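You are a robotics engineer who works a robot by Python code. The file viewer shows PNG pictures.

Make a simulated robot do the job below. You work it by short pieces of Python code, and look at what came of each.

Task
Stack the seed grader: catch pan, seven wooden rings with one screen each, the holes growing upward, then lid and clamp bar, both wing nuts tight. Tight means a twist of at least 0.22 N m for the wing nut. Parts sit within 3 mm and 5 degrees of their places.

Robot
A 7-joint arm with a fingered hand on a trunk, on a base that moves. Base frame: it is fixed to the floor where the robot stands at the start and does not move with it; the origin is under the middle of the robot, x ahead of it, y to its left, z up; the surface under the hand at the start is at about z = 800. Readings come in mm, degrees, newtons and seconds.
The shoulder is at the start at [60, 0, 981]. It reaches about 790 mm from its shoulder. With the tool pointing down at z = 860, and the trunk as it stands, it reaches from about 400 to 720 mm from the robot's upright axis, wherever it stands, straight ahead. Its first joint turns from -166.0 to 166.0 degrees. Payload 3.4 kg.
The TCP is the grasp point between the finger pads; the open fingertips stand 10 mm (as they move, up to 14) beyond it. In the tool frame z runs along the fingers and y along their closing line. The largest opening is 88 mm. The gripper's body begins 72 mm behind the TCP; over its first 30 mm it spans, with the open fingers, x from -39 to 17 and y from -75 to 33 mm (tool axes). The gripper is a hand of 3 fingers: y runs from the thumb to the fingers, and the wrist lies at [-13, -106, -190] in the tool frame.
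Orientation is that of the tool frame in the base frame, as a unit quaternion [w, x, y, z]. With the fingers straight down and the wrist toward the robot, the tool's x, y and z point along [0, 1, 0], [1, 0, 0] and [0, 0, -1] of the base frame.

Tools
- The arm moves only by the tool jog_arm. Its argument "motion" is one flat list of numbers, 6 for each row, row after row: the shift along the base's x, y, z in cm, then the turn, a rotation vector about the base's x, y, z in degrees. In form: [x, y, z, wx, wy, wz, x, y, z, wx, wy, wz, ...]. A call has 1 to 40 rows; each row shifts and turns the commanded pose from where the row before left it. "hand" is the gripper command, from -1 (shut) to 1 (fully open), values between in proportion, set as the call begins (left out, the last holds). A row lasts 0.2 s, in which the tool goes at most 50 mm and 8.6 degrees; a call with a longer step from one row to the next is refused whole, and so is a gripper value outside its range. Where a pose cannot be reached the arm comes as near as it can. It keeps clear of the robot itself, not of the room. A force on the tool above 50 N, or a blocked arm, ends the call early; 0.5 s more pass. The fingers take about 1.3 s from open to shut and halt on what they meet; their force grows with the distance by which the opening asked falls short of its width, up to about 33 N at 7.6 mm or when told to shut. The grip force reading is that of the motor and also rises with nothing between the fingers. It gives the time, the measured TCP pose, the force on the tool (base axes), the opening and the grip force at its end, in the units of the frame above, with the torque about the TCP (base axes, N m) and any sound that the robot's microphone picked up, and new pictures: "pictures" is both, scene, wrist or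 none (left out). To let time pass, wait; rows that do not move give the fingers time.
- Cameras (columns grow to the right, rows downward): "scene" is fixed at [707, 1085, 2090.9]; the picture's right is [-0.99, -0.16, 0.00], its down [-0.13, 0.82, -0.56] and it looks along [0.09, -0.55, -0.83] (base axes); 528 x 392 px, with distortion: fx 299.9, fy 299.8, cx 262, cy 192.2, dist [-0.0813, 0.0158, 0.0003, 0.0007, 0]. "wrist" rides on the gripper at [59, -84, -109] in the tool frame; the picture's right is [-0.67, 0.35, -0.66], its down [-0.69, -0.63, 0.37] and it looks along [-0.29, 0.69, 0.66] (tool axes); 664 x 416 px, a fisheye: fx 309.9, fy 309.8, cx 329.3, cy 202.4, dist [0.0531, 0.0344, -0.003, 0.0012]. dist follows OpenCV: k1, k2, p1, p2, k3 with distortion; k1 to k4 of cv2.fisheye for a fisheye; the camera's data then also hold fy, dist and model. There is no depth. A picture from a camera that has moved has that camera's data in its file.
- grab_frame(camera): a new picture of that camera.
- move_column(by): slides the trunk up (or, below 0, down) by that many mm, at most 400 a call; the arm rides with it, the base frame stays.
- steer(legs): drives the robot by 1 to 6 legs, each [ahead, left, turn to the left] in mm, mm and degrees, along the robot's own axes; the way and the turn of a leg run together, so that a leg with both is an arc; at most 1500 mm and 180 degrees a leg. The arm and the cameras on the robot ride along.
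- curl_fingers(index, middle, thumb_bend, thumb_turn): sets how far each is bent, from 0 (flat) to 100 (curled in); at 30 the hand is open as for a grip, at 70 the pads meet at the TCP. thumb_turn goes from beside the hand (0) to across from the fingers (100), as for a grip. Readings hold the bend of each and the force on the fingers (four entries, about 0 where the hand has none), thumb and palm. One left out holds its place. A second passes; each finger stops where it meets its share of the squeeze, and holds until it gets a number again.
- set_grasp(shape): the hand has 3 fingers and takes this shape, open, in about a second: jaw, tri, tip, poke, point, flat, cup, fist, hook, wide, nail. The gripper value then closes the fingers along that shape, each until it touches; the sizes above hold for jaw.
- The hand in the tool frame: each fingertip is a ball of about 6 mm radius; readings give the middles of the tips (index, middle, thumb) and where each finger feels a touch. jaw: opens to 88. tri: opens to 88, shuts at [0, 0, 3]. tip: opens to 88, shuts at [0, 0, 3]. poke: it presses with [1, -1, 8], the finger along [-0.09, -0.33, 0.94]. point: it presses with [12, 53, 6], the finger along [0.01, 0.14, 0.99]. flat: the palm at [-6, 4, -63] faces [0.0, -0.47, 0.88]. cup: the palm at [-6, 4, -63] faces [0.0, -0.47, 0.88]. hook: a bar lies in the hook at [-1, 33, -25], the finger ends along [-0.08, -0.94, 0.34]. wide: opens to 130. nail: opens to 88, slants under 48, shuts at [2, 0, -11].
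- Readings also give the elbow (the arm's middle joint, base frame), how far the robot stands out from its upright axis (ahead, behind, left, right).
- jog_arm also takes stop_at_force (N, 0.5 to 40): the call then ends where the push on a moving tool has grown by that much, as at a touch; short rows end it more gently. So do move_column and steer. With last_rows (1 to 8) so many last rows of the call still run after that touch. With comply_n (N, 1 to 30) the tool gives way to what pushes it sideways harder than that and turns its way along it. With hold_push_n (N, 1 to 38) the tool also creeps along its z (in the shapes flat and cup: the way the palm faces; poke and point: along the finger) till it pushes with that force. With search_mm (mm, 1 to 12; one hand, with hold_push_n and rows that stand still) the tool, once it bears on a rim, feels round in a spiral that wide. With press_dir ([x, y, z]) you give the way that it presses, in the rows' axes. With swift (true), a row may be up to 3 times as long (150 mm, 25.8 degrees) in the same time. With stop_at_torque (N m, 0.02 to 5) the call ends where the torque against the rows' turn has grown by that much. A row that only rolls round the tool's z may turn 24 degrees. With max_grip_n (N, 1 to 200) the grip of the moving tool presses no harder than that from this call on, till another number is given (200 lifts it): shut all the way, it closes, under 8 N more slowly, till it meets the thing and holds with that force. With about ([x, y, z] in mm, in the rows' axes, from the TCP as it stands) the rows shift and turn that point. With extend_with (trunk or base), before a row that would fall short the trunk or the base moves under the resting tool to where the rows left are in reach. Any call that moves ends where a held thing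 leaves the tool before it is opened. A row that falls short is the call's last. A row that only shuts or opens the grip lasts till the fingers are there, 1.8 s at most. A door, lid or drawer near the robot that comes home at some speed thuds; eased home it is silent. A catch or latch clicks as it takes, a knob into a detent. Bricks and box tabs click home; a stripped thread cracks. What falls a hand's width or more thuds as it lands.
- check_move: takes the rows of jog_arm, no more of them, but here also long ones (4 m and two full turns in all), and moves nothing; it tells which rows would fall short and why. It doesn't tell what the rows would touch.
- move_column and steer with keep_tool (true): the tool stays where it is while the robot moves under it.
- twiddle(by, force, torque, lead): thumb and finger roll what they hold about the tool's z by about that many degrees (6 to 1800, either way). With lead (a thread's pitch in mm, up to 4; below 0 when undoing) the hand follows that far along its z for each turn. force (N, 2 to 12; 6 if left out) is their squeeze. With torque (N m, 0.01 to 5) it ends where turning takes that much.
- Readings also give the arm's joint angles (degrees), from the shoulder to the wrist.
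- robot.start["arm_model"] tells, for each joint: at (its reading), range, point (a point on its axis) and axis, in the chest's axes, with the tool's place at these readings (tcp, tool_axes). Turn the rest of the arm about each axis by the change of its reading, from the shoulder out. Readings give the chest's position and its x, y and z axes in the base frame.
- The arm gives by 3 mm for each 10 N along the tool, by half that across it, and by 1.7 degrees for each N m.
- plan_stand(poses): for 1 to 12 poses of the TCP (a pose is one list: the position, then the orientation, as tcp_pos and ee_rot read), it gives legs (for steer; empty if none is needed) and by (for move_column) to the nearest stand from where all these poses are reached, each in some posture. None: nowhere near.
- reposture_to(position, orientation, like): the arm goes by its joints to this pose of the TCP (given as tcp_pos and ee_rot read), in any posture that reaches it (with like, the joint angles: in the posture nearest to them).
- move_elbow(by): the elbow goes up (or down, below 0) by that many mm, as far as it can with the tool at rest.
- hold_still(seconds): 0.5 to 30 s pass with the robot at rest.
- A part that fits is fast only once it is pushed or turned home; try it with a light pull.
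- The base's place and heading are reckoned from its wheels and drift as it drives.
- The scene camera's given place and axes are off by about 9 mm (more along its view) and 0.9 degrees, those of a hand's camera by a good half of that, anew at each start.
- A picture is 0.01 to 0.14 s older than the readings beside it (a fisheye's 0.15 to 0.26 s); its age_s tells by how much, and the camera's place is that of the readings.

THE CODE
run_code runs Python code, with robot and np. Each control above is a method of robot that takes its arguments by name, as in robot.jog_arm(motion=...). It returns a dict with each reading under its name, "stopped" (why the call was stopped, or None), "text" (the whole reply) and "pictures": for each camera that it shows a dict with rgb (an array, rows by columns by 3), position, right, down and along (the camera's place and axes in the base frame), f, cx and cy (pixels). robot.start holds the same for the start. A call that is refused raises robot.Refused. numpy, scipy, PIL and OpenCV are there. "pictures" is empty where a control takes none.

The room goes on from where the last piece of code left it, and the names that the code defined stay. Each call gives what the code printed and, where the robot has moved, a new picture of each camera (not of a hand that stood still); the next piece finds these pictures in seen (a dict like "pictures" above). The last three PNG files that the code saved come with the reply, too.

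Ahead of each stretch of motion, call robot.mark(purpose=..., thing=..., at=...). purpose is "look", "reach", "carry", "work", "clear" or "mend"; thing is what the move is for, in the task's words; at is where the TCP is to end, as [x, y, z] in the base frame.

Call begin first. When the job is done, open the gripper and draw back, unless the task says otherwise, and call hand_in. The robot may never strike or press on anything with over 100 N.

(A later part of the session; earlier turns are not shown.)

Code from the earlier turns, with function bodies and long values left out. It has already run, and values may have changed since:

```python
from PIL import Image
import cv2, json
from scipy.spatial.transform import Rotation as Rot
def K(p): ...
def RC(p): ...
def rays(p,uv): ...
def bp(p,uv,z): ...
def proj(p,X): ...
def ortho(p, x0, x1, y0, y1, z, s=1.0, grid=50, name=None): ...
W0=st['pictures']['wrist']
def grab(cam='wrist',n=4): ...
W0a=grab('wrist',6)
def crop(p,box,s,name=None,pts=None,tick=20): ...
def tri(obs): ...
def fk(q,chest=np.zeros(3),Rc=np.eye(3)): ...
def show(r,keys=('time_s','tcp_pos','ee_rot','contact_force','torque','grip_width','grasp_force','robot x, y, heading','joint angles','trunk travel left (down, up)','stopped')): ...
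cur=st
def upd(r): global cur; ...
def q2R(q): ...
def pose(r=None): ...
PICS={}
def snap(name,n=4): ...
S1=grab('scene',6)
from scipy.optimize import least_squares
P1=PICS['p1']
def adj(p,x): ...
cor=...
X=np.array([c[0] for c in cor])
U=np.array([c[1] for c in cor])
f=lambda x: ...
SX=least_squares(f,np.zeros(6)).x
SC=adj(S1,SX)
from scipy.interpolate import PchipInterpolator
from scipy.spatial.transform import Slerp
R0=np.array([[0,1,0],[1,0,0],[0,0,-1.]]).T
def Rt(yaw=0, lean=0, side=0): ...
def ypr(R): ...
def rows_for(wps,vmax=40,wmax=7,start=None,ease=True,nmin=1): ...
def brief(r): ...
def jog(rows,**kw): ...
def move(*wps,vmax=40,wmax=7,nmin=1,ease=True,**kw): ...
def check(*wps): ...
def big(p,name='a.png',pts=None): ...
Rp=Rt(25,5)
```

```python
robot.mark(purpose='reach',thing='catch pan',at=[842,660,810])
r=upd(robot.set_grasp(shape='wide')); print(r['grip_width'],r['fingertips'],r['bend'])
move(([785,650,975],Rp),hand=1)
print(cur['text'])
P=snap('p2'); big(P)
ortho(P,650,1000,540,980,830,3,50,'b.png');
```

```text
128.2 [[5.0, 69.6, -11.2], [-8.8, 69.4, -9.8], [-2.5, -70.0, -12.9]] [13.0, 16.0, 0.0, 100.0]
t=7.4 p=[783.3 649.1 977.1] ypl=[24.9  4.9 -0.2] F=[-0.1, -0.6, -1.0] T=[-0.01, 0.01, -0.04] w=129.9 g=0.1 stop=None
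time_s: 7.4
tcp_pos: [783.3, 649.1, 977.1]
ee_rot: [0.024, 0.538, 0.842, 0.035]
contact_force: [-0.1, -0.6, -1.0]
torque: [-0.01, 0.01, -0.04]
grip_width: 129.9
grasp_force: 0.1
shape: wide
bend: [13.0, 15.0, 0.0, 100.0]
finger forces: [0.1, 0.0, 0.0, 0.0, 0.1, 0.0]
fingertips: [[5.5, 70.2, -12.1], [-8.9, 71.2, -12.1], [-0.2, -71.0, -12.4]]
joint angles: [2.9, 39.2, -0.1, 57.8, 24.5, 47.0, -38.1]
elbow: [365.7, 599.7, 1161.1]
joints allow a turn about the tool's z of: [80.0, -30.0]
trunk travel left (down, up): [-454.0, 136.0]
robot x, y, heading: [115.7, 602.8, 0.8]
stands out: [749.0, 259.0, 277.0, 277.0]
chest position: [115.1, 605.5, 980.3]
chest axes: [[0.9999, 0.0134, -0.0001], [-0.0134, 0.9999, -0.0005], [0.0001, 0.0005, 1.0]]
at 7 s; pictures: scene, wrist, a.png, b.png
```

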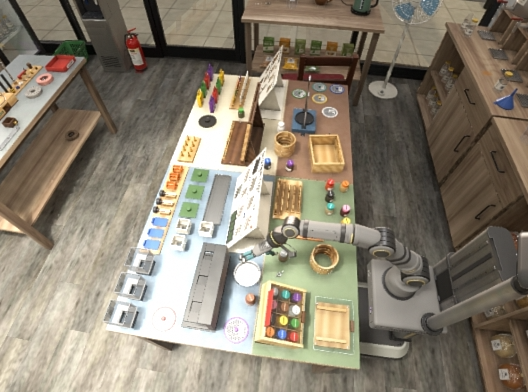

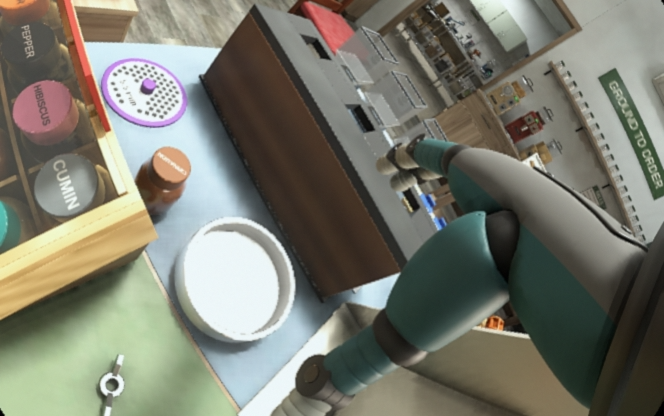

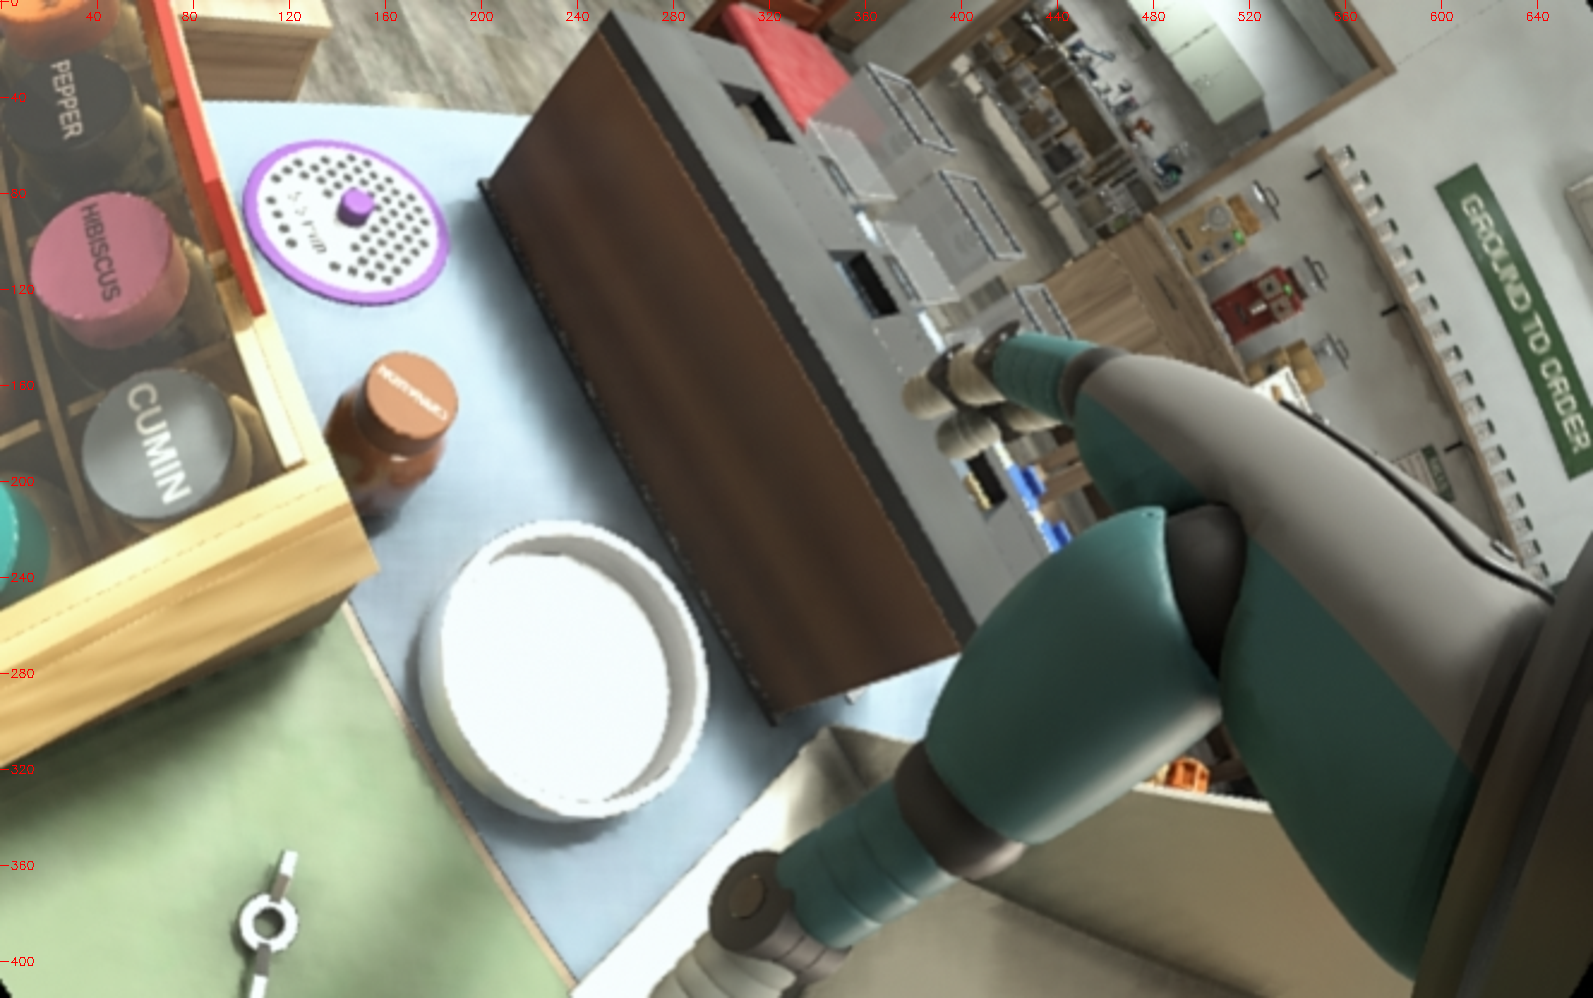

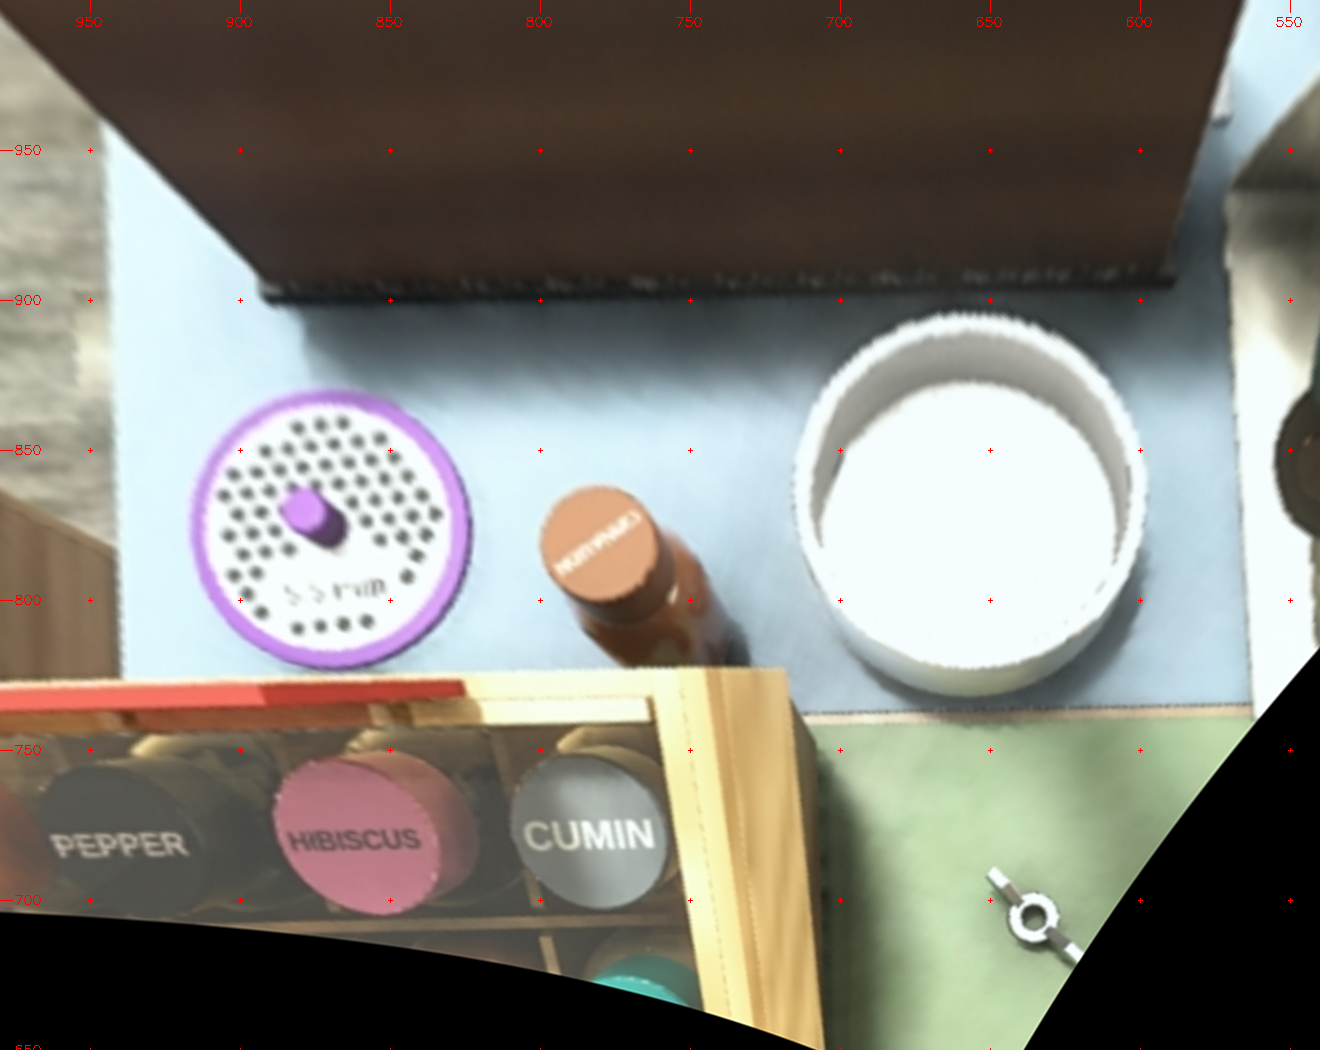

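```python
def tips_world(rd):
    p,R=pose(rd); return np.array(rd['fingertips'])@R.T+p
def ball(p,c,r,n=40):
    d=c-np.array(p['position']); d/=np.linalg.norm(d); a=np.cross(d,[0.1,0.2,1]); a/=np.linalg.norm(a); b=np.cross(d,a)
    t=np.linspace(0,2*np.pi,n); return proj(p,c+r*(np.outer(np.cos(t),a)+np.outer(np.sin(t),b)))
P2=PICS['p2']
for nm in ('W0','p1','p2'):
    p=PICS[nm]; t,R=pose(p['rd']); print(nm,np.round(R.T@(p['position']-t),2).tolist(),np.round(R.T@RC(p),4).T.tolist())
pts=np.vstack([ball(P1,c,6) for c in tips_world(P1['rd'])])
a=crop(P1,(250,160,430,400),5,None,pts)
pts=np.vstack([ball(P2,c,6) for c in tips_world(P2['rd'])])
b=crop(P2,(250,120,430,416),5,None,pts)
Image.fromarray(np.hstack([np.pad(a,((0,280),(0,0),(0,0))),b])).save('a.png')
ortho(P2,790,900,840,950,803,9,0,'b.png');
```

```text
W0 [58.85, -84.65, -108.6] [[-0.6693, 0.3488, -0.656], [-0.6862, -0.6289, 0.3656], [-0.2851, 0.6948, 0.6603]]
p1 [57.63, -85.01, -109.0] [[-0.67, 0.3478, -0.6558], [-0.6853, -0.6294, 0.3663], [-0.2854, 0.6949, 0.6601]]
p2 [57.34, -83.73, -107.74] [[-0.6707, 0.3474, -0.6553], [-0.6845, -0.6304, 0.3663], [-0.2858, 0.6942, 0.6606]]
at 7 s; pictures: a.png, b.png
```

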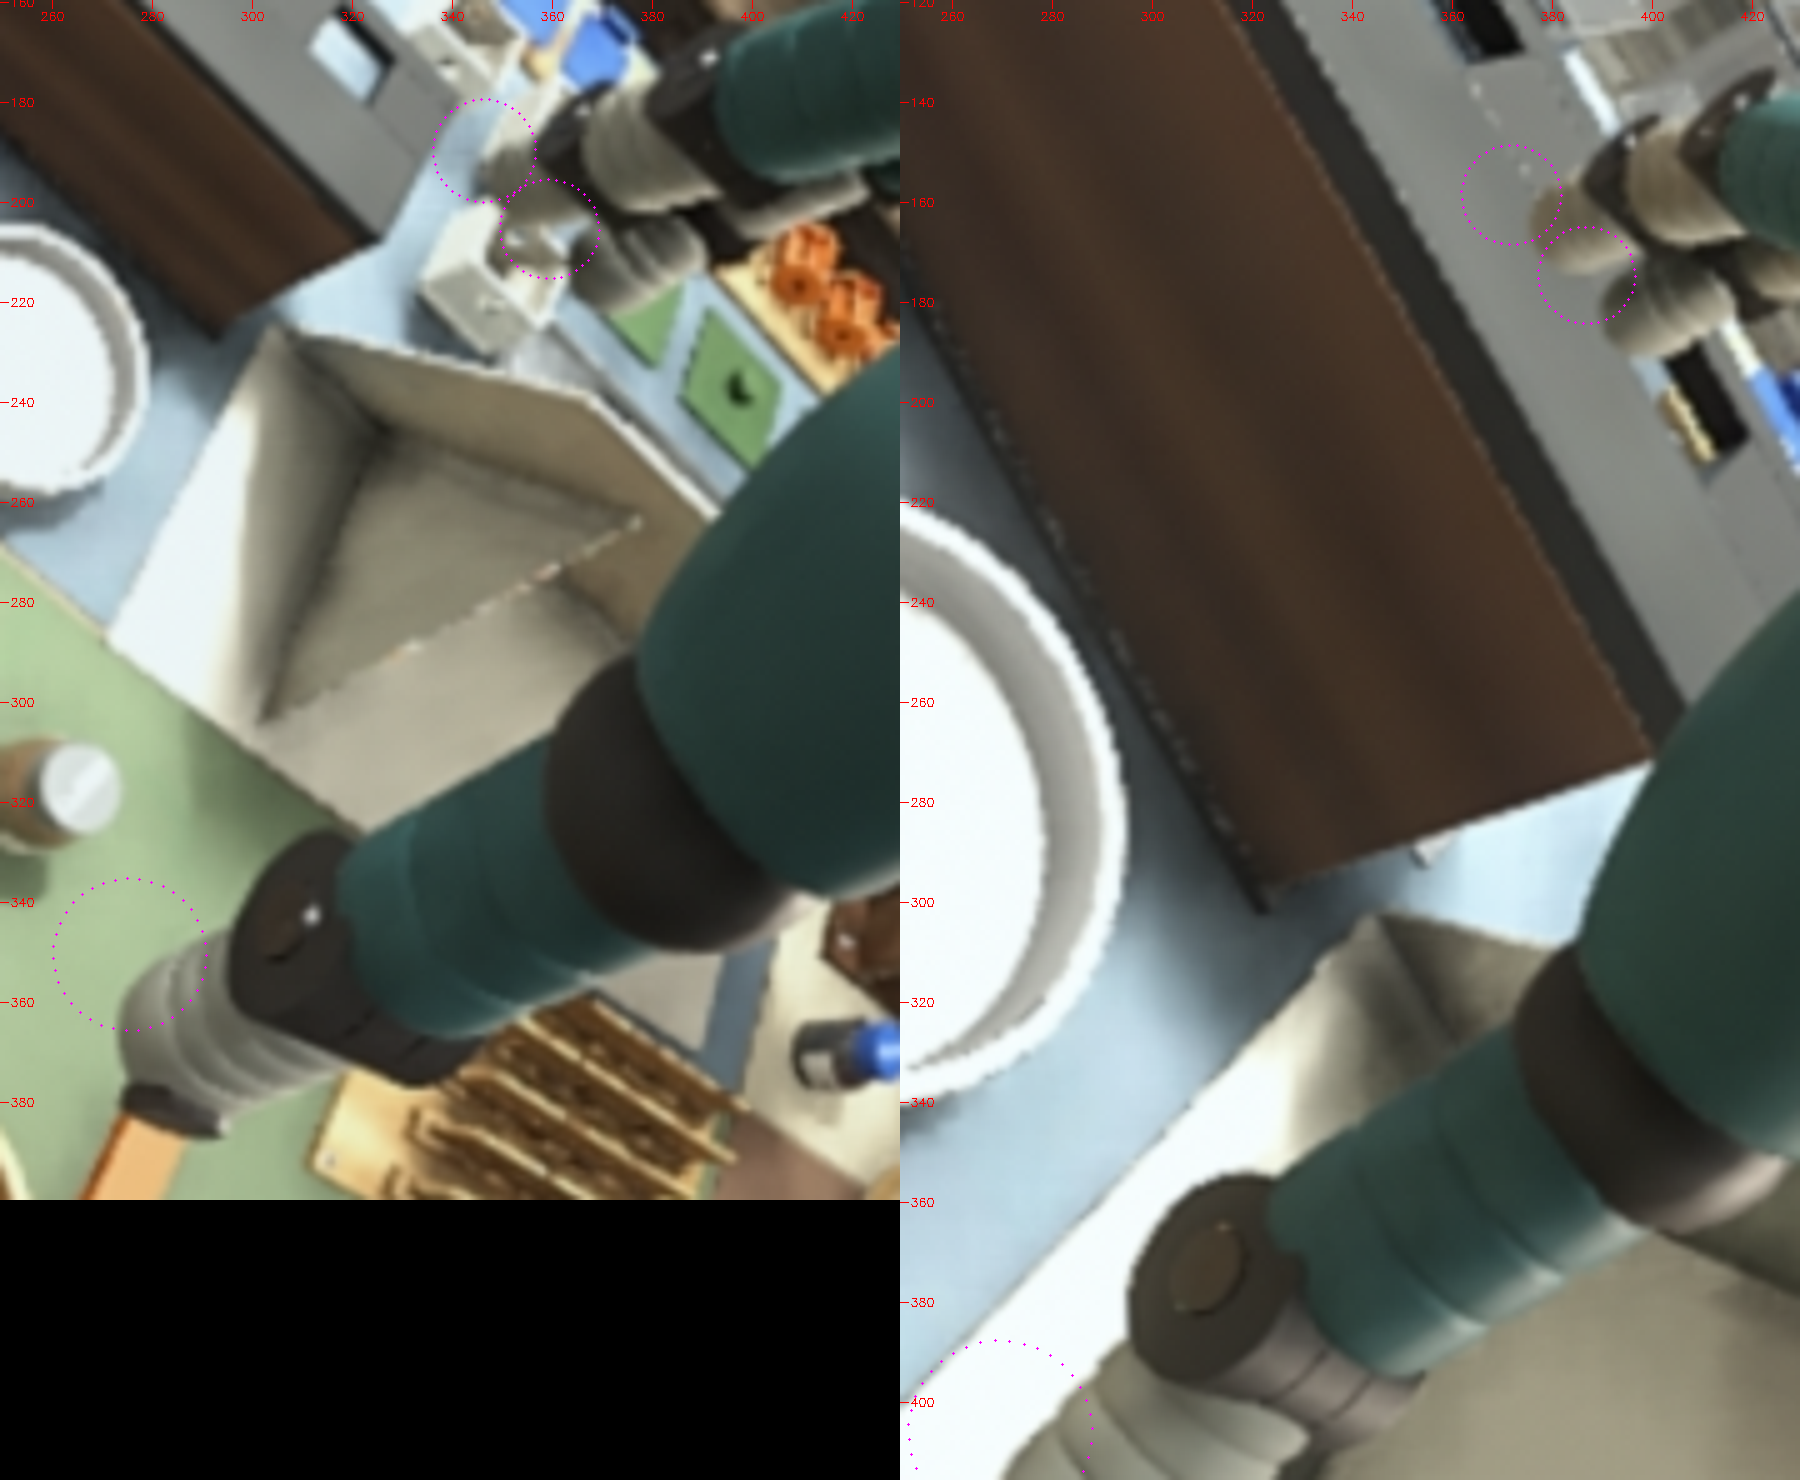

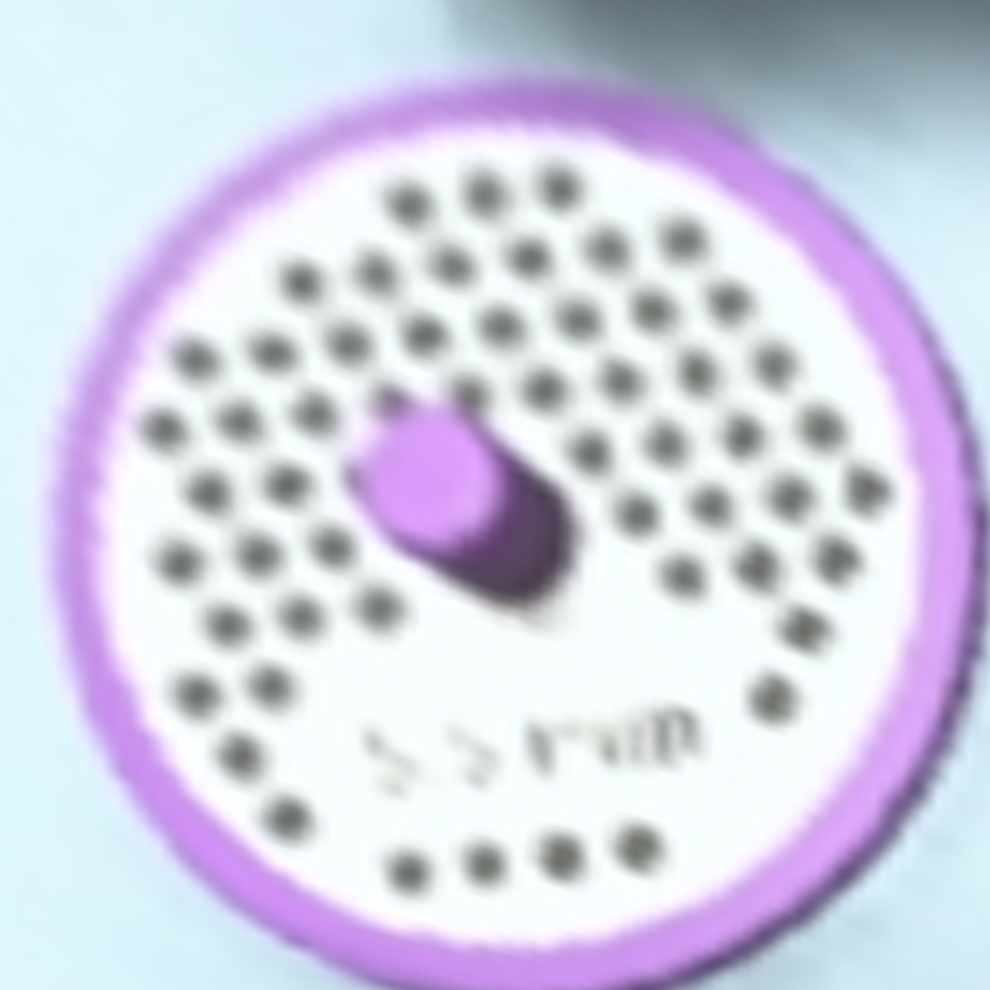

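```python
a=crop(W0a,(335,170,405,230),12,None,tick=10); b=crop(W0a,(260,330,330,390),12,None,tick=10)
c=crop(P2,(365,135,435,195),12,None,tick=10); d=crop(P1,(260,330,330,390),12,None,tick=10)
Image.fromarray(np.vstack([np.hstack([a,b]),np.hstack([c,d])])).save('a.png')
def rectify(p,axis,up,f=400,size=900):
    z=np.array(axis,float); z/=np.linalg.norm(z); x=np.cross(z,up); x/=np.linalg.norm(x); y=np.cross(z,x)
    u,v=np.meshgrid(np.arange(size)-size/2,np.arange(size)-size/2)
    D=u[...,None]/f*x+v[...,None]/f*y+z
    uv=proj(p,np.array(p['position'])+D*1000).astype(np.float32)
    return cv2.remap(p['rgb'],uv[...,0],uv[...,1],cv2.INTER_CUBIC),uv
import scipy.ndimage as ndi
def handmask(p):
    m=np.zeros((416,664),np.uint8)
    cv2.fillPoly(m,[np.array([(255,416),(262,340),(315,305),(375,270),(400,235),(330,215),(335,150),(410,125),(470,135),(560,180),(645,235),(664,205),(664,416)])],1)
    return m>0
sift=cv2.SIFT_create(contrastThreshold=0.01)
def feats(p):
    if 'ft' in p: return p['ft']
    g=cv2.cvtColor(cv2.resize(p['rgb'],None,fx=2,fy=2,interpolation=cv2.INTER_CUBIC),cv2.COLOR_RGB2GRAY)
    m=cv2.resize((~handmask(p)).astype(np.uint8),None,fx=2,fy=2,interpolation=cv2.INTER_NEAREST)
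    k,d=sift.detectAndCompute(g,m)
    p['ft']=((np.array([q.pt for q in k])+.5)/2-.5-0.125,d); return p['ft']
def epi(pa,ua,pb,ub):
    da=rays(pa,ua); db=rays(pb,ub); t=np.array(pb['position'])-np.array(pa['position']); t/=np.linalg.norm(t)
    na=np.cross(t,da); nb=np.cross(t,db)
    return np.einsum('ij,ij->i',na,db)/np.sqrt((na**2).sum(1)+(nb**2).sum(1))*310
def match(pa,pb,th=8,ratio=0.8):
    ka,da=feats(pa); kb,db=feats(pb)
    m=cv2.BFMatcher().knnMatch(da,db,k=2); g=[a for a,b in m if a.distance<ratio*b.distance]
    ua=ka[[a.queryIdx for a in g]]; ub=kb[[a.trainIdx for a in g]]
    e=epi(pa,ua,pb,ub); ok=np.abs(e)<th
    return ua[ok],ub[ok],e[ok]
ua,ub,e=match(P1,P2); print(len(ua),np.round(e,1))
im=np.hstack([P1['rgb'],P2['rgb']]).copy()
for a,b in zip(ua,ub): cv2.line(im,tuple(int(x) for x in a),(int(b[0])+664,int(b[1])),(255,0,0),1)
Image.fromarray(im).save('b.png')
```

```text
120 [-1.3  1.8  0.1  0.3  0.3  0.3  0.3  0.4  0.1  0.2  0.2  0.2  0.2  0.2  0.3  0.2  0.2  0.3  0.2  0.3  0.2  0.3  0.2  0.3  0.3  0.2  0.3  0.3 -2.7  0.2  0.4
  0.2 -7.1  0.2  0.2  0.3  0.3 -0.9  0.1  0.2  0.1 -1.8  3.3  2.6 -0.1 -1.  -2.9 -2.8 -0.1 -1.8 -1.4  3.5 -2.6  4.8  0.9  2.1 -3.7  0.7  0.6  0.8 -0.3  0.9
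  1.5  1.1  0.8  1.1  0.6  0.9  1.   0.9  1.   0.8  0.6 -3.4  0.9  0.8  3.   0.8  0.9  0.8  0.8  0.4  0.3  0.9  0.7  1.4  0.7 -5.3  0.8  0.9  1.1  0.9  0.7
  0.9  0.9  0.9  0.8  0.9  0.9  0.9  0.9  0.9  0.9  0.9  0.8  1.   0.8  0.8  0.9  0.9  0.8  0.9  0.9  1.1  1.2  1.2  0.9  0.9  1.3  0.9]
at 7 s; pictures: a.png, b.png
```

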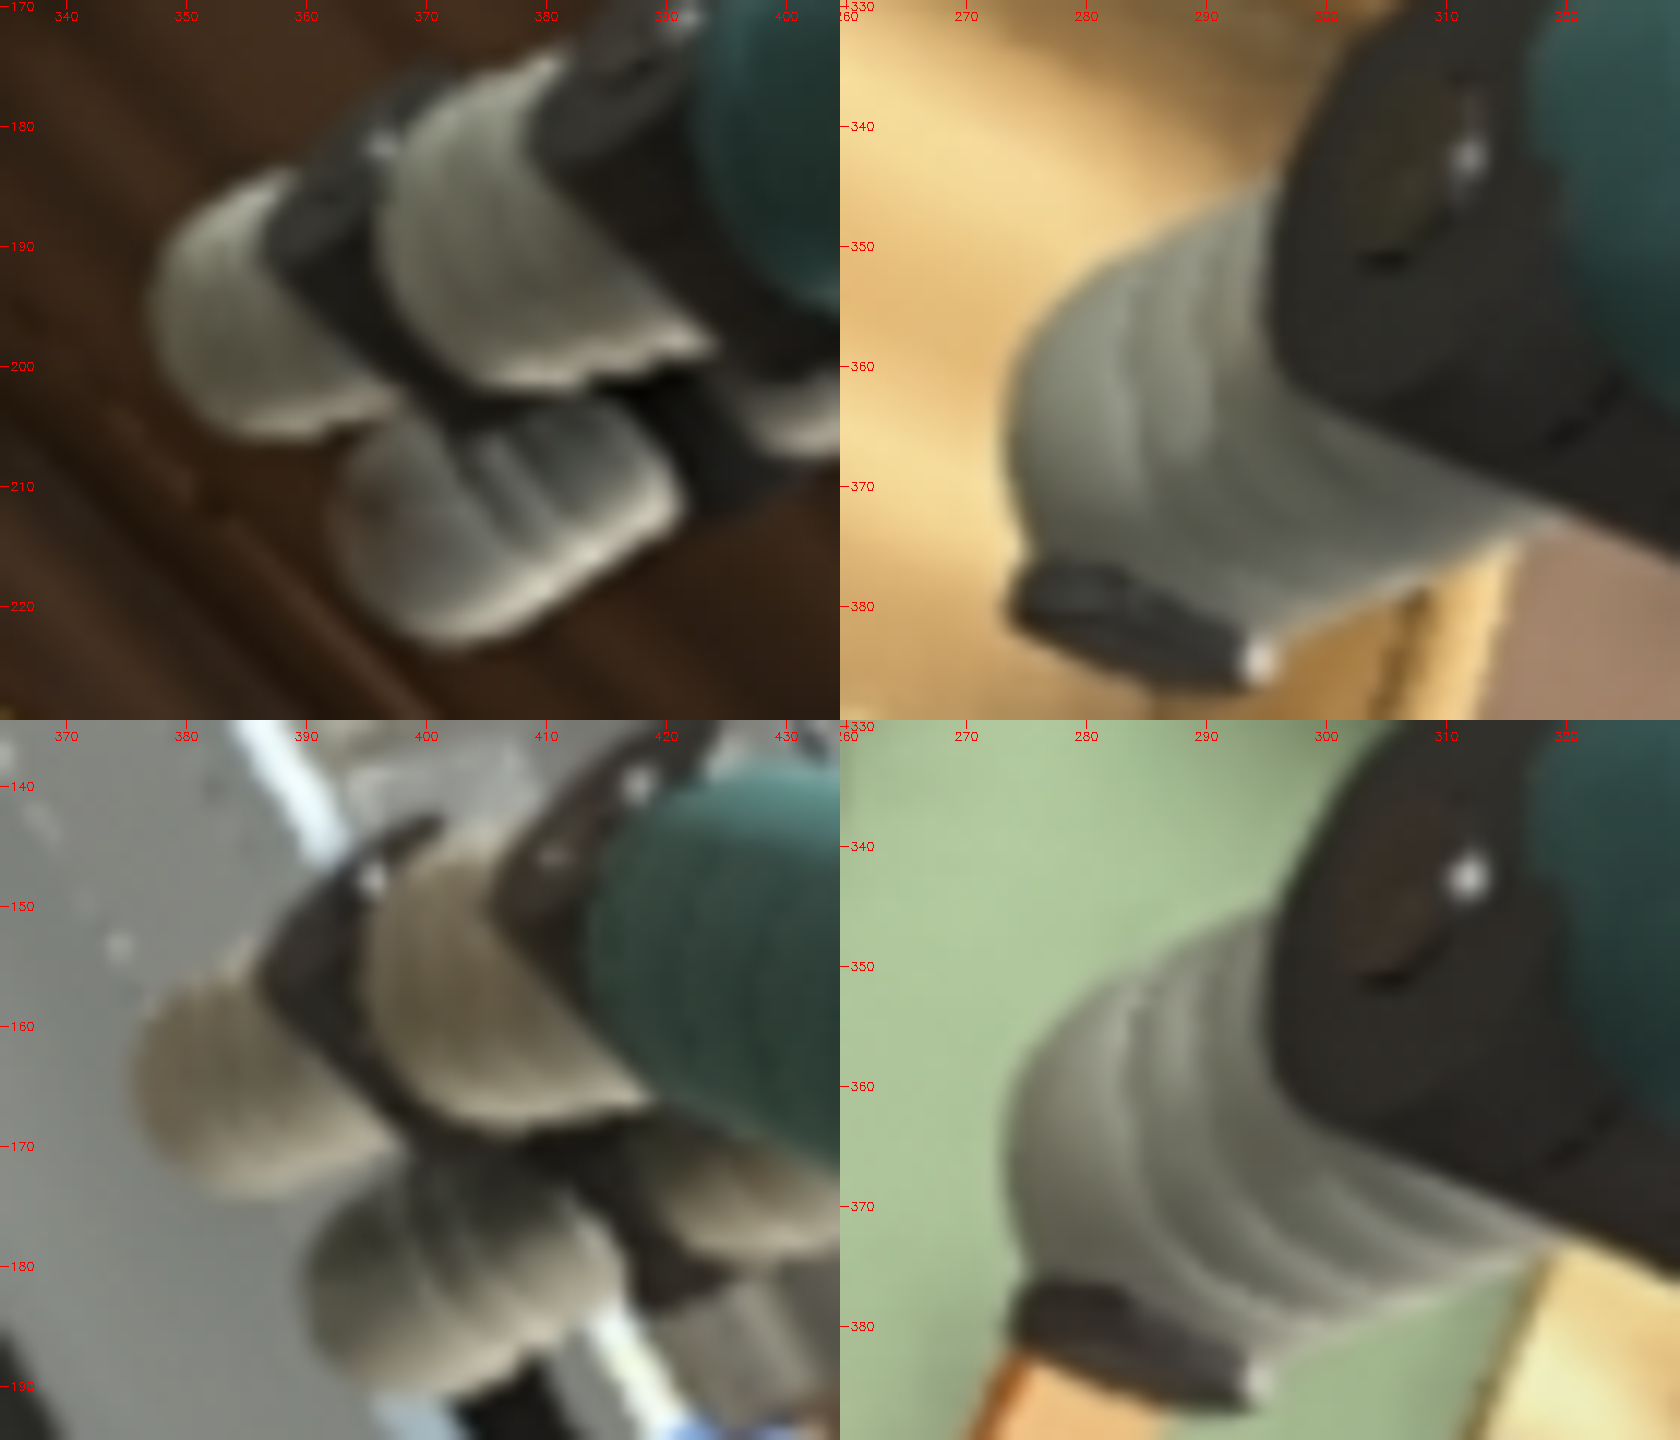

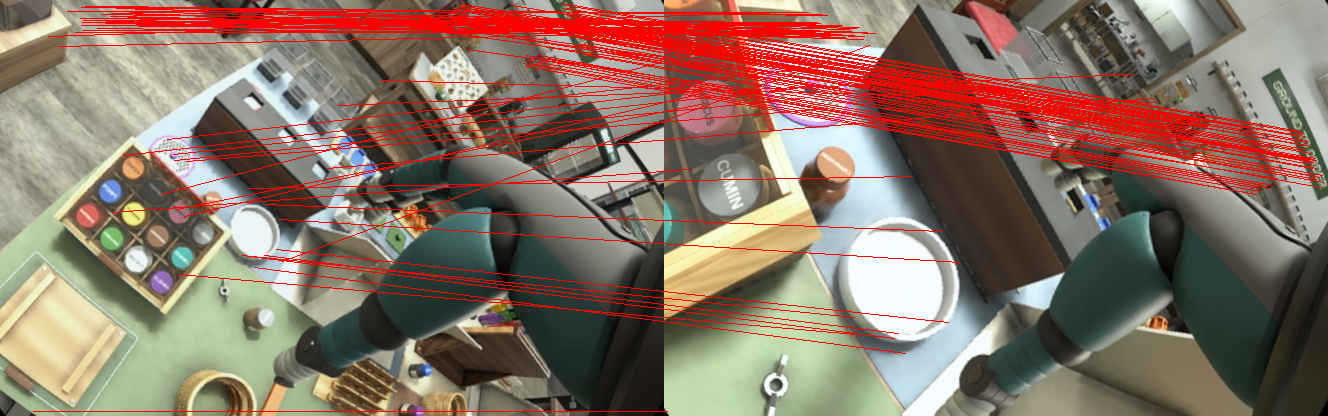

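```python
print(seen['wrist']['position'],P2['position'],seen['wrist']['along'].tolist(),P2['along'].tolist())
CM_P=np.array([59,-84,-109.]); CM_R=RC({'right':[-0.6693, 0.3488, -0.656],'down':[-0.6862, -0.6289, 0.3656],'along':[-0.2851, 0.6948, 0.6603]})
HE=np.zeros(6)
def cal(p,x=None,e=None):
    # corrected camera: x = rotvec(deg), shift(mm), both in the tool frame
    x=HE if x is None else x
    Rc=RC(p); Rtool=Rc@CM_R.T
    R=Rtool@Rot.from_rotvec(np.radians(x[:3])).as_matrix()@CM_R
    pos=np.array(p['position'])+Rtool@x[3:6]
    if e is not None:
        R=Rot.from_rotvec(np.radians(e[:3])).as_matrix()@R; pos=pos+e[3:6]
    q=dict(p); q['right'],q['down'],q['along']=R.T; q['position']=pos; return q
def toolcam(x=None):
    p={k:W0[k] for k in ('f','fy','cx','cy','dist','model')}; p['position']=CM_P; p['right'],p['down'],p['along']=CM_R.T
    return cal(p,x)
TIPOBS=[([4.5,48.8,1.1],(357.3,195.5)),([-9.1,50.2,3.2],(371.8,213)),([-0.2,-50.4,0.7],(288.7,366)),([5.5,70.2,-12.1],(385.6,164)),([-8.9,71.2,-12.1],(400,181.8))]
TX=np.array([t[0] for t in TIPOBS]); TU=np.array([t[1] for t in TIPOBS])
ma=np.array([(173.3,154.3),(224,289.7),(213,199),(231,231),(214,97),(325,207),(293,227)]); mb=np.array([(148,85.5),(111.5,384),(171,164),(137,196),(253,5),(406,262),(322,301)])
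print(epi(P1,ma,P2,mb))
ok=np.abs(e-0.6)<0.7
PAIRS=[('p1','p2',np.vstack([ua[ok],ma[:3]]),np.vstack([ub[ok],mb[:3]]))]
def fitHE():
    names=sorted({n for a,b,_,_ in PAIRS for n in (a,b)})
    def f(x):
        C={n:cal(PICS[n],x[:6],x[6+6*i:12+6*i]) for i,n in enumerate(names)}
        r=[(proj(toolcam(x[:6]),TX)-TU).ravel()/1.2,x[:3]/0.5,x[3:6]/4,(x[6:].reshape(-1,6)/[.07,.07,.07,.5,.5,.5]).ravel()]
        for a,b,u,v in PAIRS: r.append(epi(C[a],u,C[b],v)/0.4)
        return np.concatenate(r)
    s=least_squares(f,np.zeros(6+6*len(names)),loss='soft_l1'); cov=np.linalg.inv(s.jac.T@s.jac)
    print('HE',np.round(s.x[:6],2).tolist(),'sd',np.round(np.sqrt(np.diag(cov))[:6],2).tolist()); print('tips',(proj(toolcam(s.x[:6]),TX)-TU).round(1).tolist())
    return s.x[:6]
HE=fitHE()
for a,b in zip(ma,mb): print(tri([(cal(P1),a),(cal(P2),b)]))
def circ(c,r,a0=0,a1=360,n=72):
    t=np.radians(np.linspace(a0,a1,n)); return np.c_[c[0]+r*np.cos(t),c[1]+r*np.sin(t),np.full(n,c[2])]
def edges(p,X,N,w=3.,sign=0,chan=None,minG=3):
    # X: 3D samples, N: 3D normals -> image edge points
    u=proj(p,X); d=proj(p,X+N*0.5)-u
    tn=np.gradient(u,axis=0); tn/=np.linalg.norm(tn,axis=1)[:,None]+1e-9
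    n=np.c_[-tn[:,1],tn[:,0]]; n*=np.sign((n*d).sum(1))[:,None]
    s=np.arange(-w-1,w+1.01,.25); Q=u[:,None]+s[None,:,None]*n[:,None]
    im=p['rgb'].astype(np.float32)
    if chan is not None: im=(im@np.array(chan,np.float32))[...,None]
    V=np.stack([ndi.map_coordinates(im[...,k],[Q[...,1],Q[...,0]],order=1,mode='nearest') for k in range(im.shape[2])],-1)
    G=ndi.gaussian_filter1d(V,2.5,axis=1,order=1)*4
    g=np.linalg.norm(G,axis=2) if sign==0 else sign*G.mean(2)
    g[:,:4]=0; g[:,-4:]=0; i=g.argmax(1); j=np.arange(len(i))
    a,b,c=g[j,np.clip(i-1,0,None)],g[j,i],g[j,np.clip(i+1,0,len(s)-1)]
    off=s[i]+.25*np.clip((a-c)/(2*(a-2*b+c)-1e-9),-.5,.5)
    ok=(b>minG)&(i>4)&(i<len(s)-5)&(u[:,0]>3)&(u[:,0]<p['rgb'].shape[1]-4)&(u[:,1]>3)&(u[:,1]<p['rgb'].shape[0]-4)
    return (u+off[:,None]*n)[ok],ok
def fitcirc(views,x0,free=(1,1,1,1),ws=(5,3,2),sign=0,chan=None,mask=True,verbose=True):
    # views: list of (pic,[(a0,a1),...]); x=(cx,cy,z,r)
    x=np.array(x0,float); fr=np.array(free,bool)
    for w in ws:
        E=[]
        for p,arcs in views:
            pts=[]
            for a0,a1 in arcs:
                X=circ(x[:3],x[3],a0,a1,max(6,int(abs(a1-a0)/3))); N=(X-x[:3])/x[3]
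                q,ok=edges(p,X,N,w,sign,chan); pts.append(q)
            q=np.vstack(pts)
            if mask is True and p['model']=='fisheye': q=q[~handmask(p)[q[:,1].round().astype(int).clip(0,415),q[:,0].round().astype(int).clip(0,663)]]
            E.append(q)
        def f(y):
            z=x.copy(); z[fr]=y; r=[]
            for (p,_),q in zip(views,E):
                B=np.atleast_2d(bp(p,q,z[2])); d=B[:,:2]-z[:2]; rr=np.linalg.norm(d,axis=1)
                C=B.copy(); C[:,:2]=z[:2]+d/rr[:,None]*z[3]
                T=np.c_[-d[:,1],d[:,0],0*rr]/rr[:,None]; u=proj(p,C); t=proj(p,C+T*.3)-u; t/=np.linalg.norm(t,axis=1)[:,None]
                r.append((q-u)[:,0]*t[:,1]-(q-u)[:,1]*t[:,0])
            return np.concatenate(r)
        s=least_squares(f,x[fr],loss='cauchy',f_scale=.5); x[fr]=s.x
    if verbose: print('circle',np.round(x,1),'n',len(s.fun),'mad',np.round(np.median(np.abs(s.fun)),2))
    return x
C1,C2=cal(P1),cal(P2)
print(bp(C2,[(295,287),(232,217),(245,339),(183,262)],830))
x=fitcirc([(C2,[(-110,110)])],[835,652,830,58],(1,1,0,1),sign=-1)
x=fitcirc([(C2,[(-110,110)]),(C1,[(-110,70)])],x,(1,1,1,1),sign=-1,ws=(3,2,2))
crop(C2,(160,200,310,360),7,'a.png',np.vstack([proj(C2,circ(x[:3],x[3])),proj(C2,circ([x[0],x[1],803],x[3]))]));
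```

```text
[ 675.1  662.5 1077.2] [ 675.1  662.5 1077.2] [0.7993, 0.0532, -0.5986] [0.7993, 0.0532, -0.5986]
[-0.  -2.4 -0.2 -0.4  1.2  0.3  1.3]
HE [0.25, -0.2, -0.31, 3.72, 3.39, 6.63] sd [0.17, 0.19, 0.29, 0.84, 0.67, 0.97]
tips [[1.6, 0.5], [-0.1, -0.9], [0.4, 0.4], [-1.5, 0.4], [-1.1, -1.0]]
(array([841.2, 898.7, 800.7]), [[0.0, -0.0], [-0.1, 0.0]])
(array([697.9, 639.5, 806.3]), [[0.6, 1.0], [-0.4, -3.1]])
(array([806. , 773.9, 845.3]), [[-0.0, 0.0], [0.0, -0.0]])
(array([731.2, 719.3, 935.1]), [[-0.1, 0.1], [0.4, -0.3]])
(array([924.1, 916.7, 921.6]), [[0.7, -0.3], [-1.3, 0.1]])
(array([931.7, 598.5, 925.3]), [[0.1, 0.0], [-0.1, -0.1]])
(array([956.1, 581.1, 771. ]), [[0.7, 0.2], [-1.2, -0.8]])
[[879.1 625.9 830. ]
 [851.1 715.  830. ]
 [802.1 613.7 830. ]
 [785.9 694.4 830. ]]
circle [833.8 661.2 830.   57.1] n 73 mad 0.17
circle [844.3 660.9 813.8  60.8] n 133 mad 0.26
at 7 s; pictures: a.png
```

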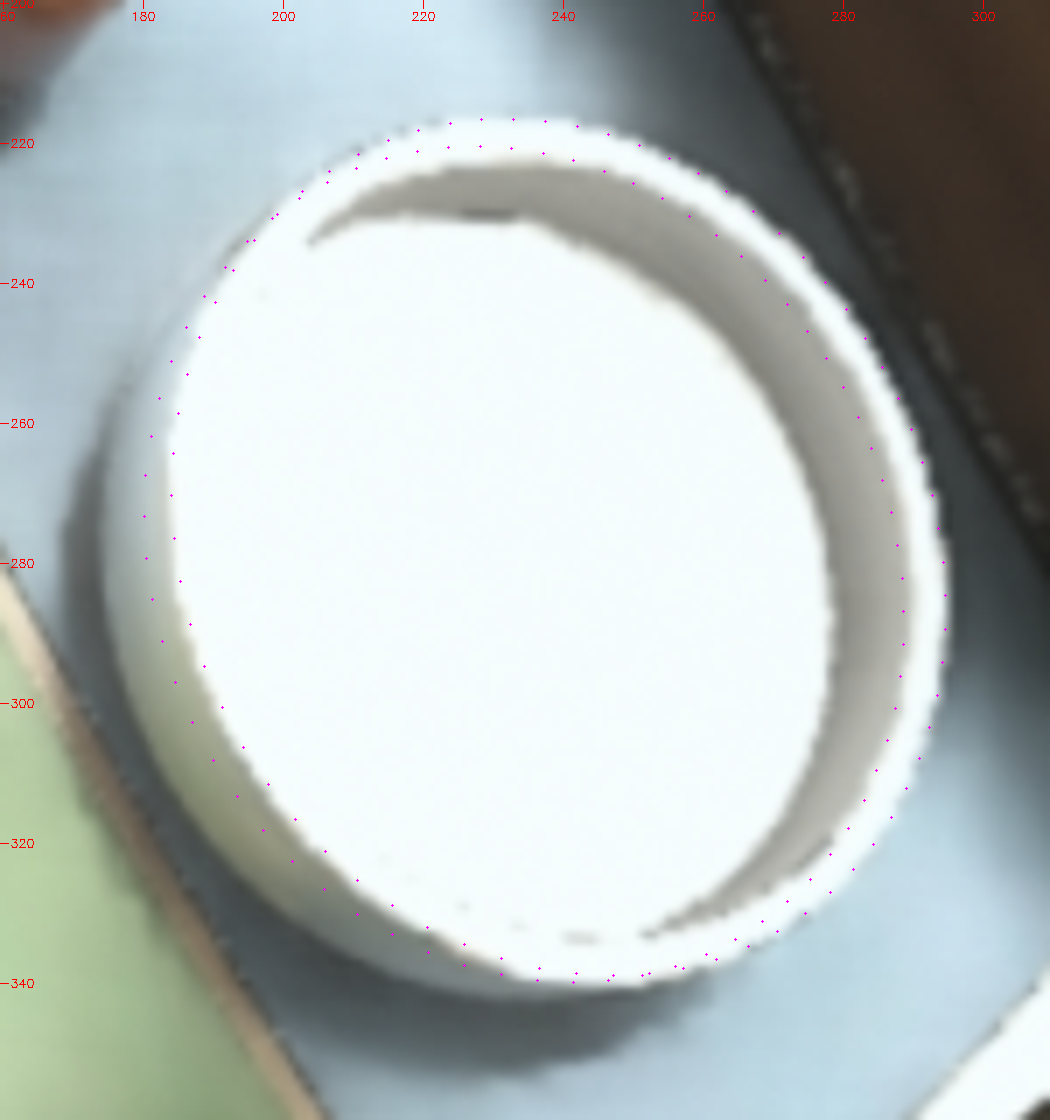

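```python
move(([832,661,900],Rp),[836,661,875],vmax=35)
P3=snap('p3'); big(P3)
ua,ub,e=match(cal(P2),cal(P3),3); print(len(ua),np.round(e,1))
```

```text
t=9.8 p=[839.  661.  876.3] ypl=[25.1  5.3  0.4] F=[-0.9, 0.4, -0.1] T=[0.0, 0.02, 0.02] w=129.9 g=0.0 stop=None
264 [ 1.7  1.7 -1.  -1.  -0.9 -1.  -1.  -1.4 -1.  -1.  -0.7 -1.1 -0.8 -1.  -0.6 -1.  -1.2 -0.8 -1.  -1.7 -1.1 -1.1 -1.  -1.1  2.5  2.5 -1.1 -0.5 -1.4  2.9 -1.
 -0.9  2.6 -1.1 -0.8 -1.1 -1.   1.1 -0.8 -1.9 -1.9 -0.8 -1.8 -1.8  0.6 -1.7  0.3 -0.4 -0.9 -1.6 -0.9 -1.2 -1.   1.6  1.2 -2.6  0.4 -0.   0.3  0.1  0.2  0.1
  0.1  0.2  0.2  0.3 -0.  -0.3  0.1  0.2  0.3  0.4 -0.1 -0.1 -0.2 -2.5  0.3  0.1 -0.2  0.1  0.1  0.3 -0.1  0.2 -0.   0.9  1.1  0.4 -0.2  0.1 -0.1 -0.1  0.1
 -0.1  0.3  0.2  0.5  0.5 -0.1 -0.4  0.1  0.2  0.9  0.4  0.4  0.4  0.4  0.4  0.3  0.3  0.3  0.7  0.3  0.2  0.1  0.3 -0.2  0.1  0.3  0.3  0.2 -0.4  0.4  0.4
  0.5  0.1  0.1  0.4  0.6  0.1  0.1  0.4  0.6  0.2  0.3  0.6  0.6  0.1  0.4  0.1  0.2  0.2  0.2  0.3  0.4  0.2  0.5  0.5  0.   0.2  0.4  0.9  0.3  0.   0.
  0.4  0.6  0.3  0.3  0.8  0.8  0.4  0.2  0.2  0.9  0.4  0.3  0.4  0.4  0.2 -0.5  0.5  0.4  0.3  0.1 -0.1  0.4  0.2 -0.1  0.3  0.3  0.3  0.4  0.8  0.4  0.9
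  0.2  0.3  1.8  0.5  0.4  2.8  0.4  0.6  0.5 -0.   0.4 -0.1  0.1 -0.3  0.1  0.3  0.8  0.4 -0.5  0.3  0.3  0.5  0.4  0.4  0.3  0.4  0.4  0.2  0.6  0.4  0.3
  0.4  0.2  0.5  0.4  0.4  0.5  0.2  0.4  0.4  0.3  0.7  0.4  0.2  0.4  0.4  0.3  0.4  0.4  0.3  0.3  0.4  0.4  0.3  0.3  0.4  0.4  0.4  0.4  0.5  0.4  0.5
  0.4  0.4  0.3 -0.2 -0.2  0.4  0.4  0.4  0.4  0.4  0.4  0.4  0.4  0.4  0.4 -0.5]
at 10 s; pictures: scene, wrist, a.png
```

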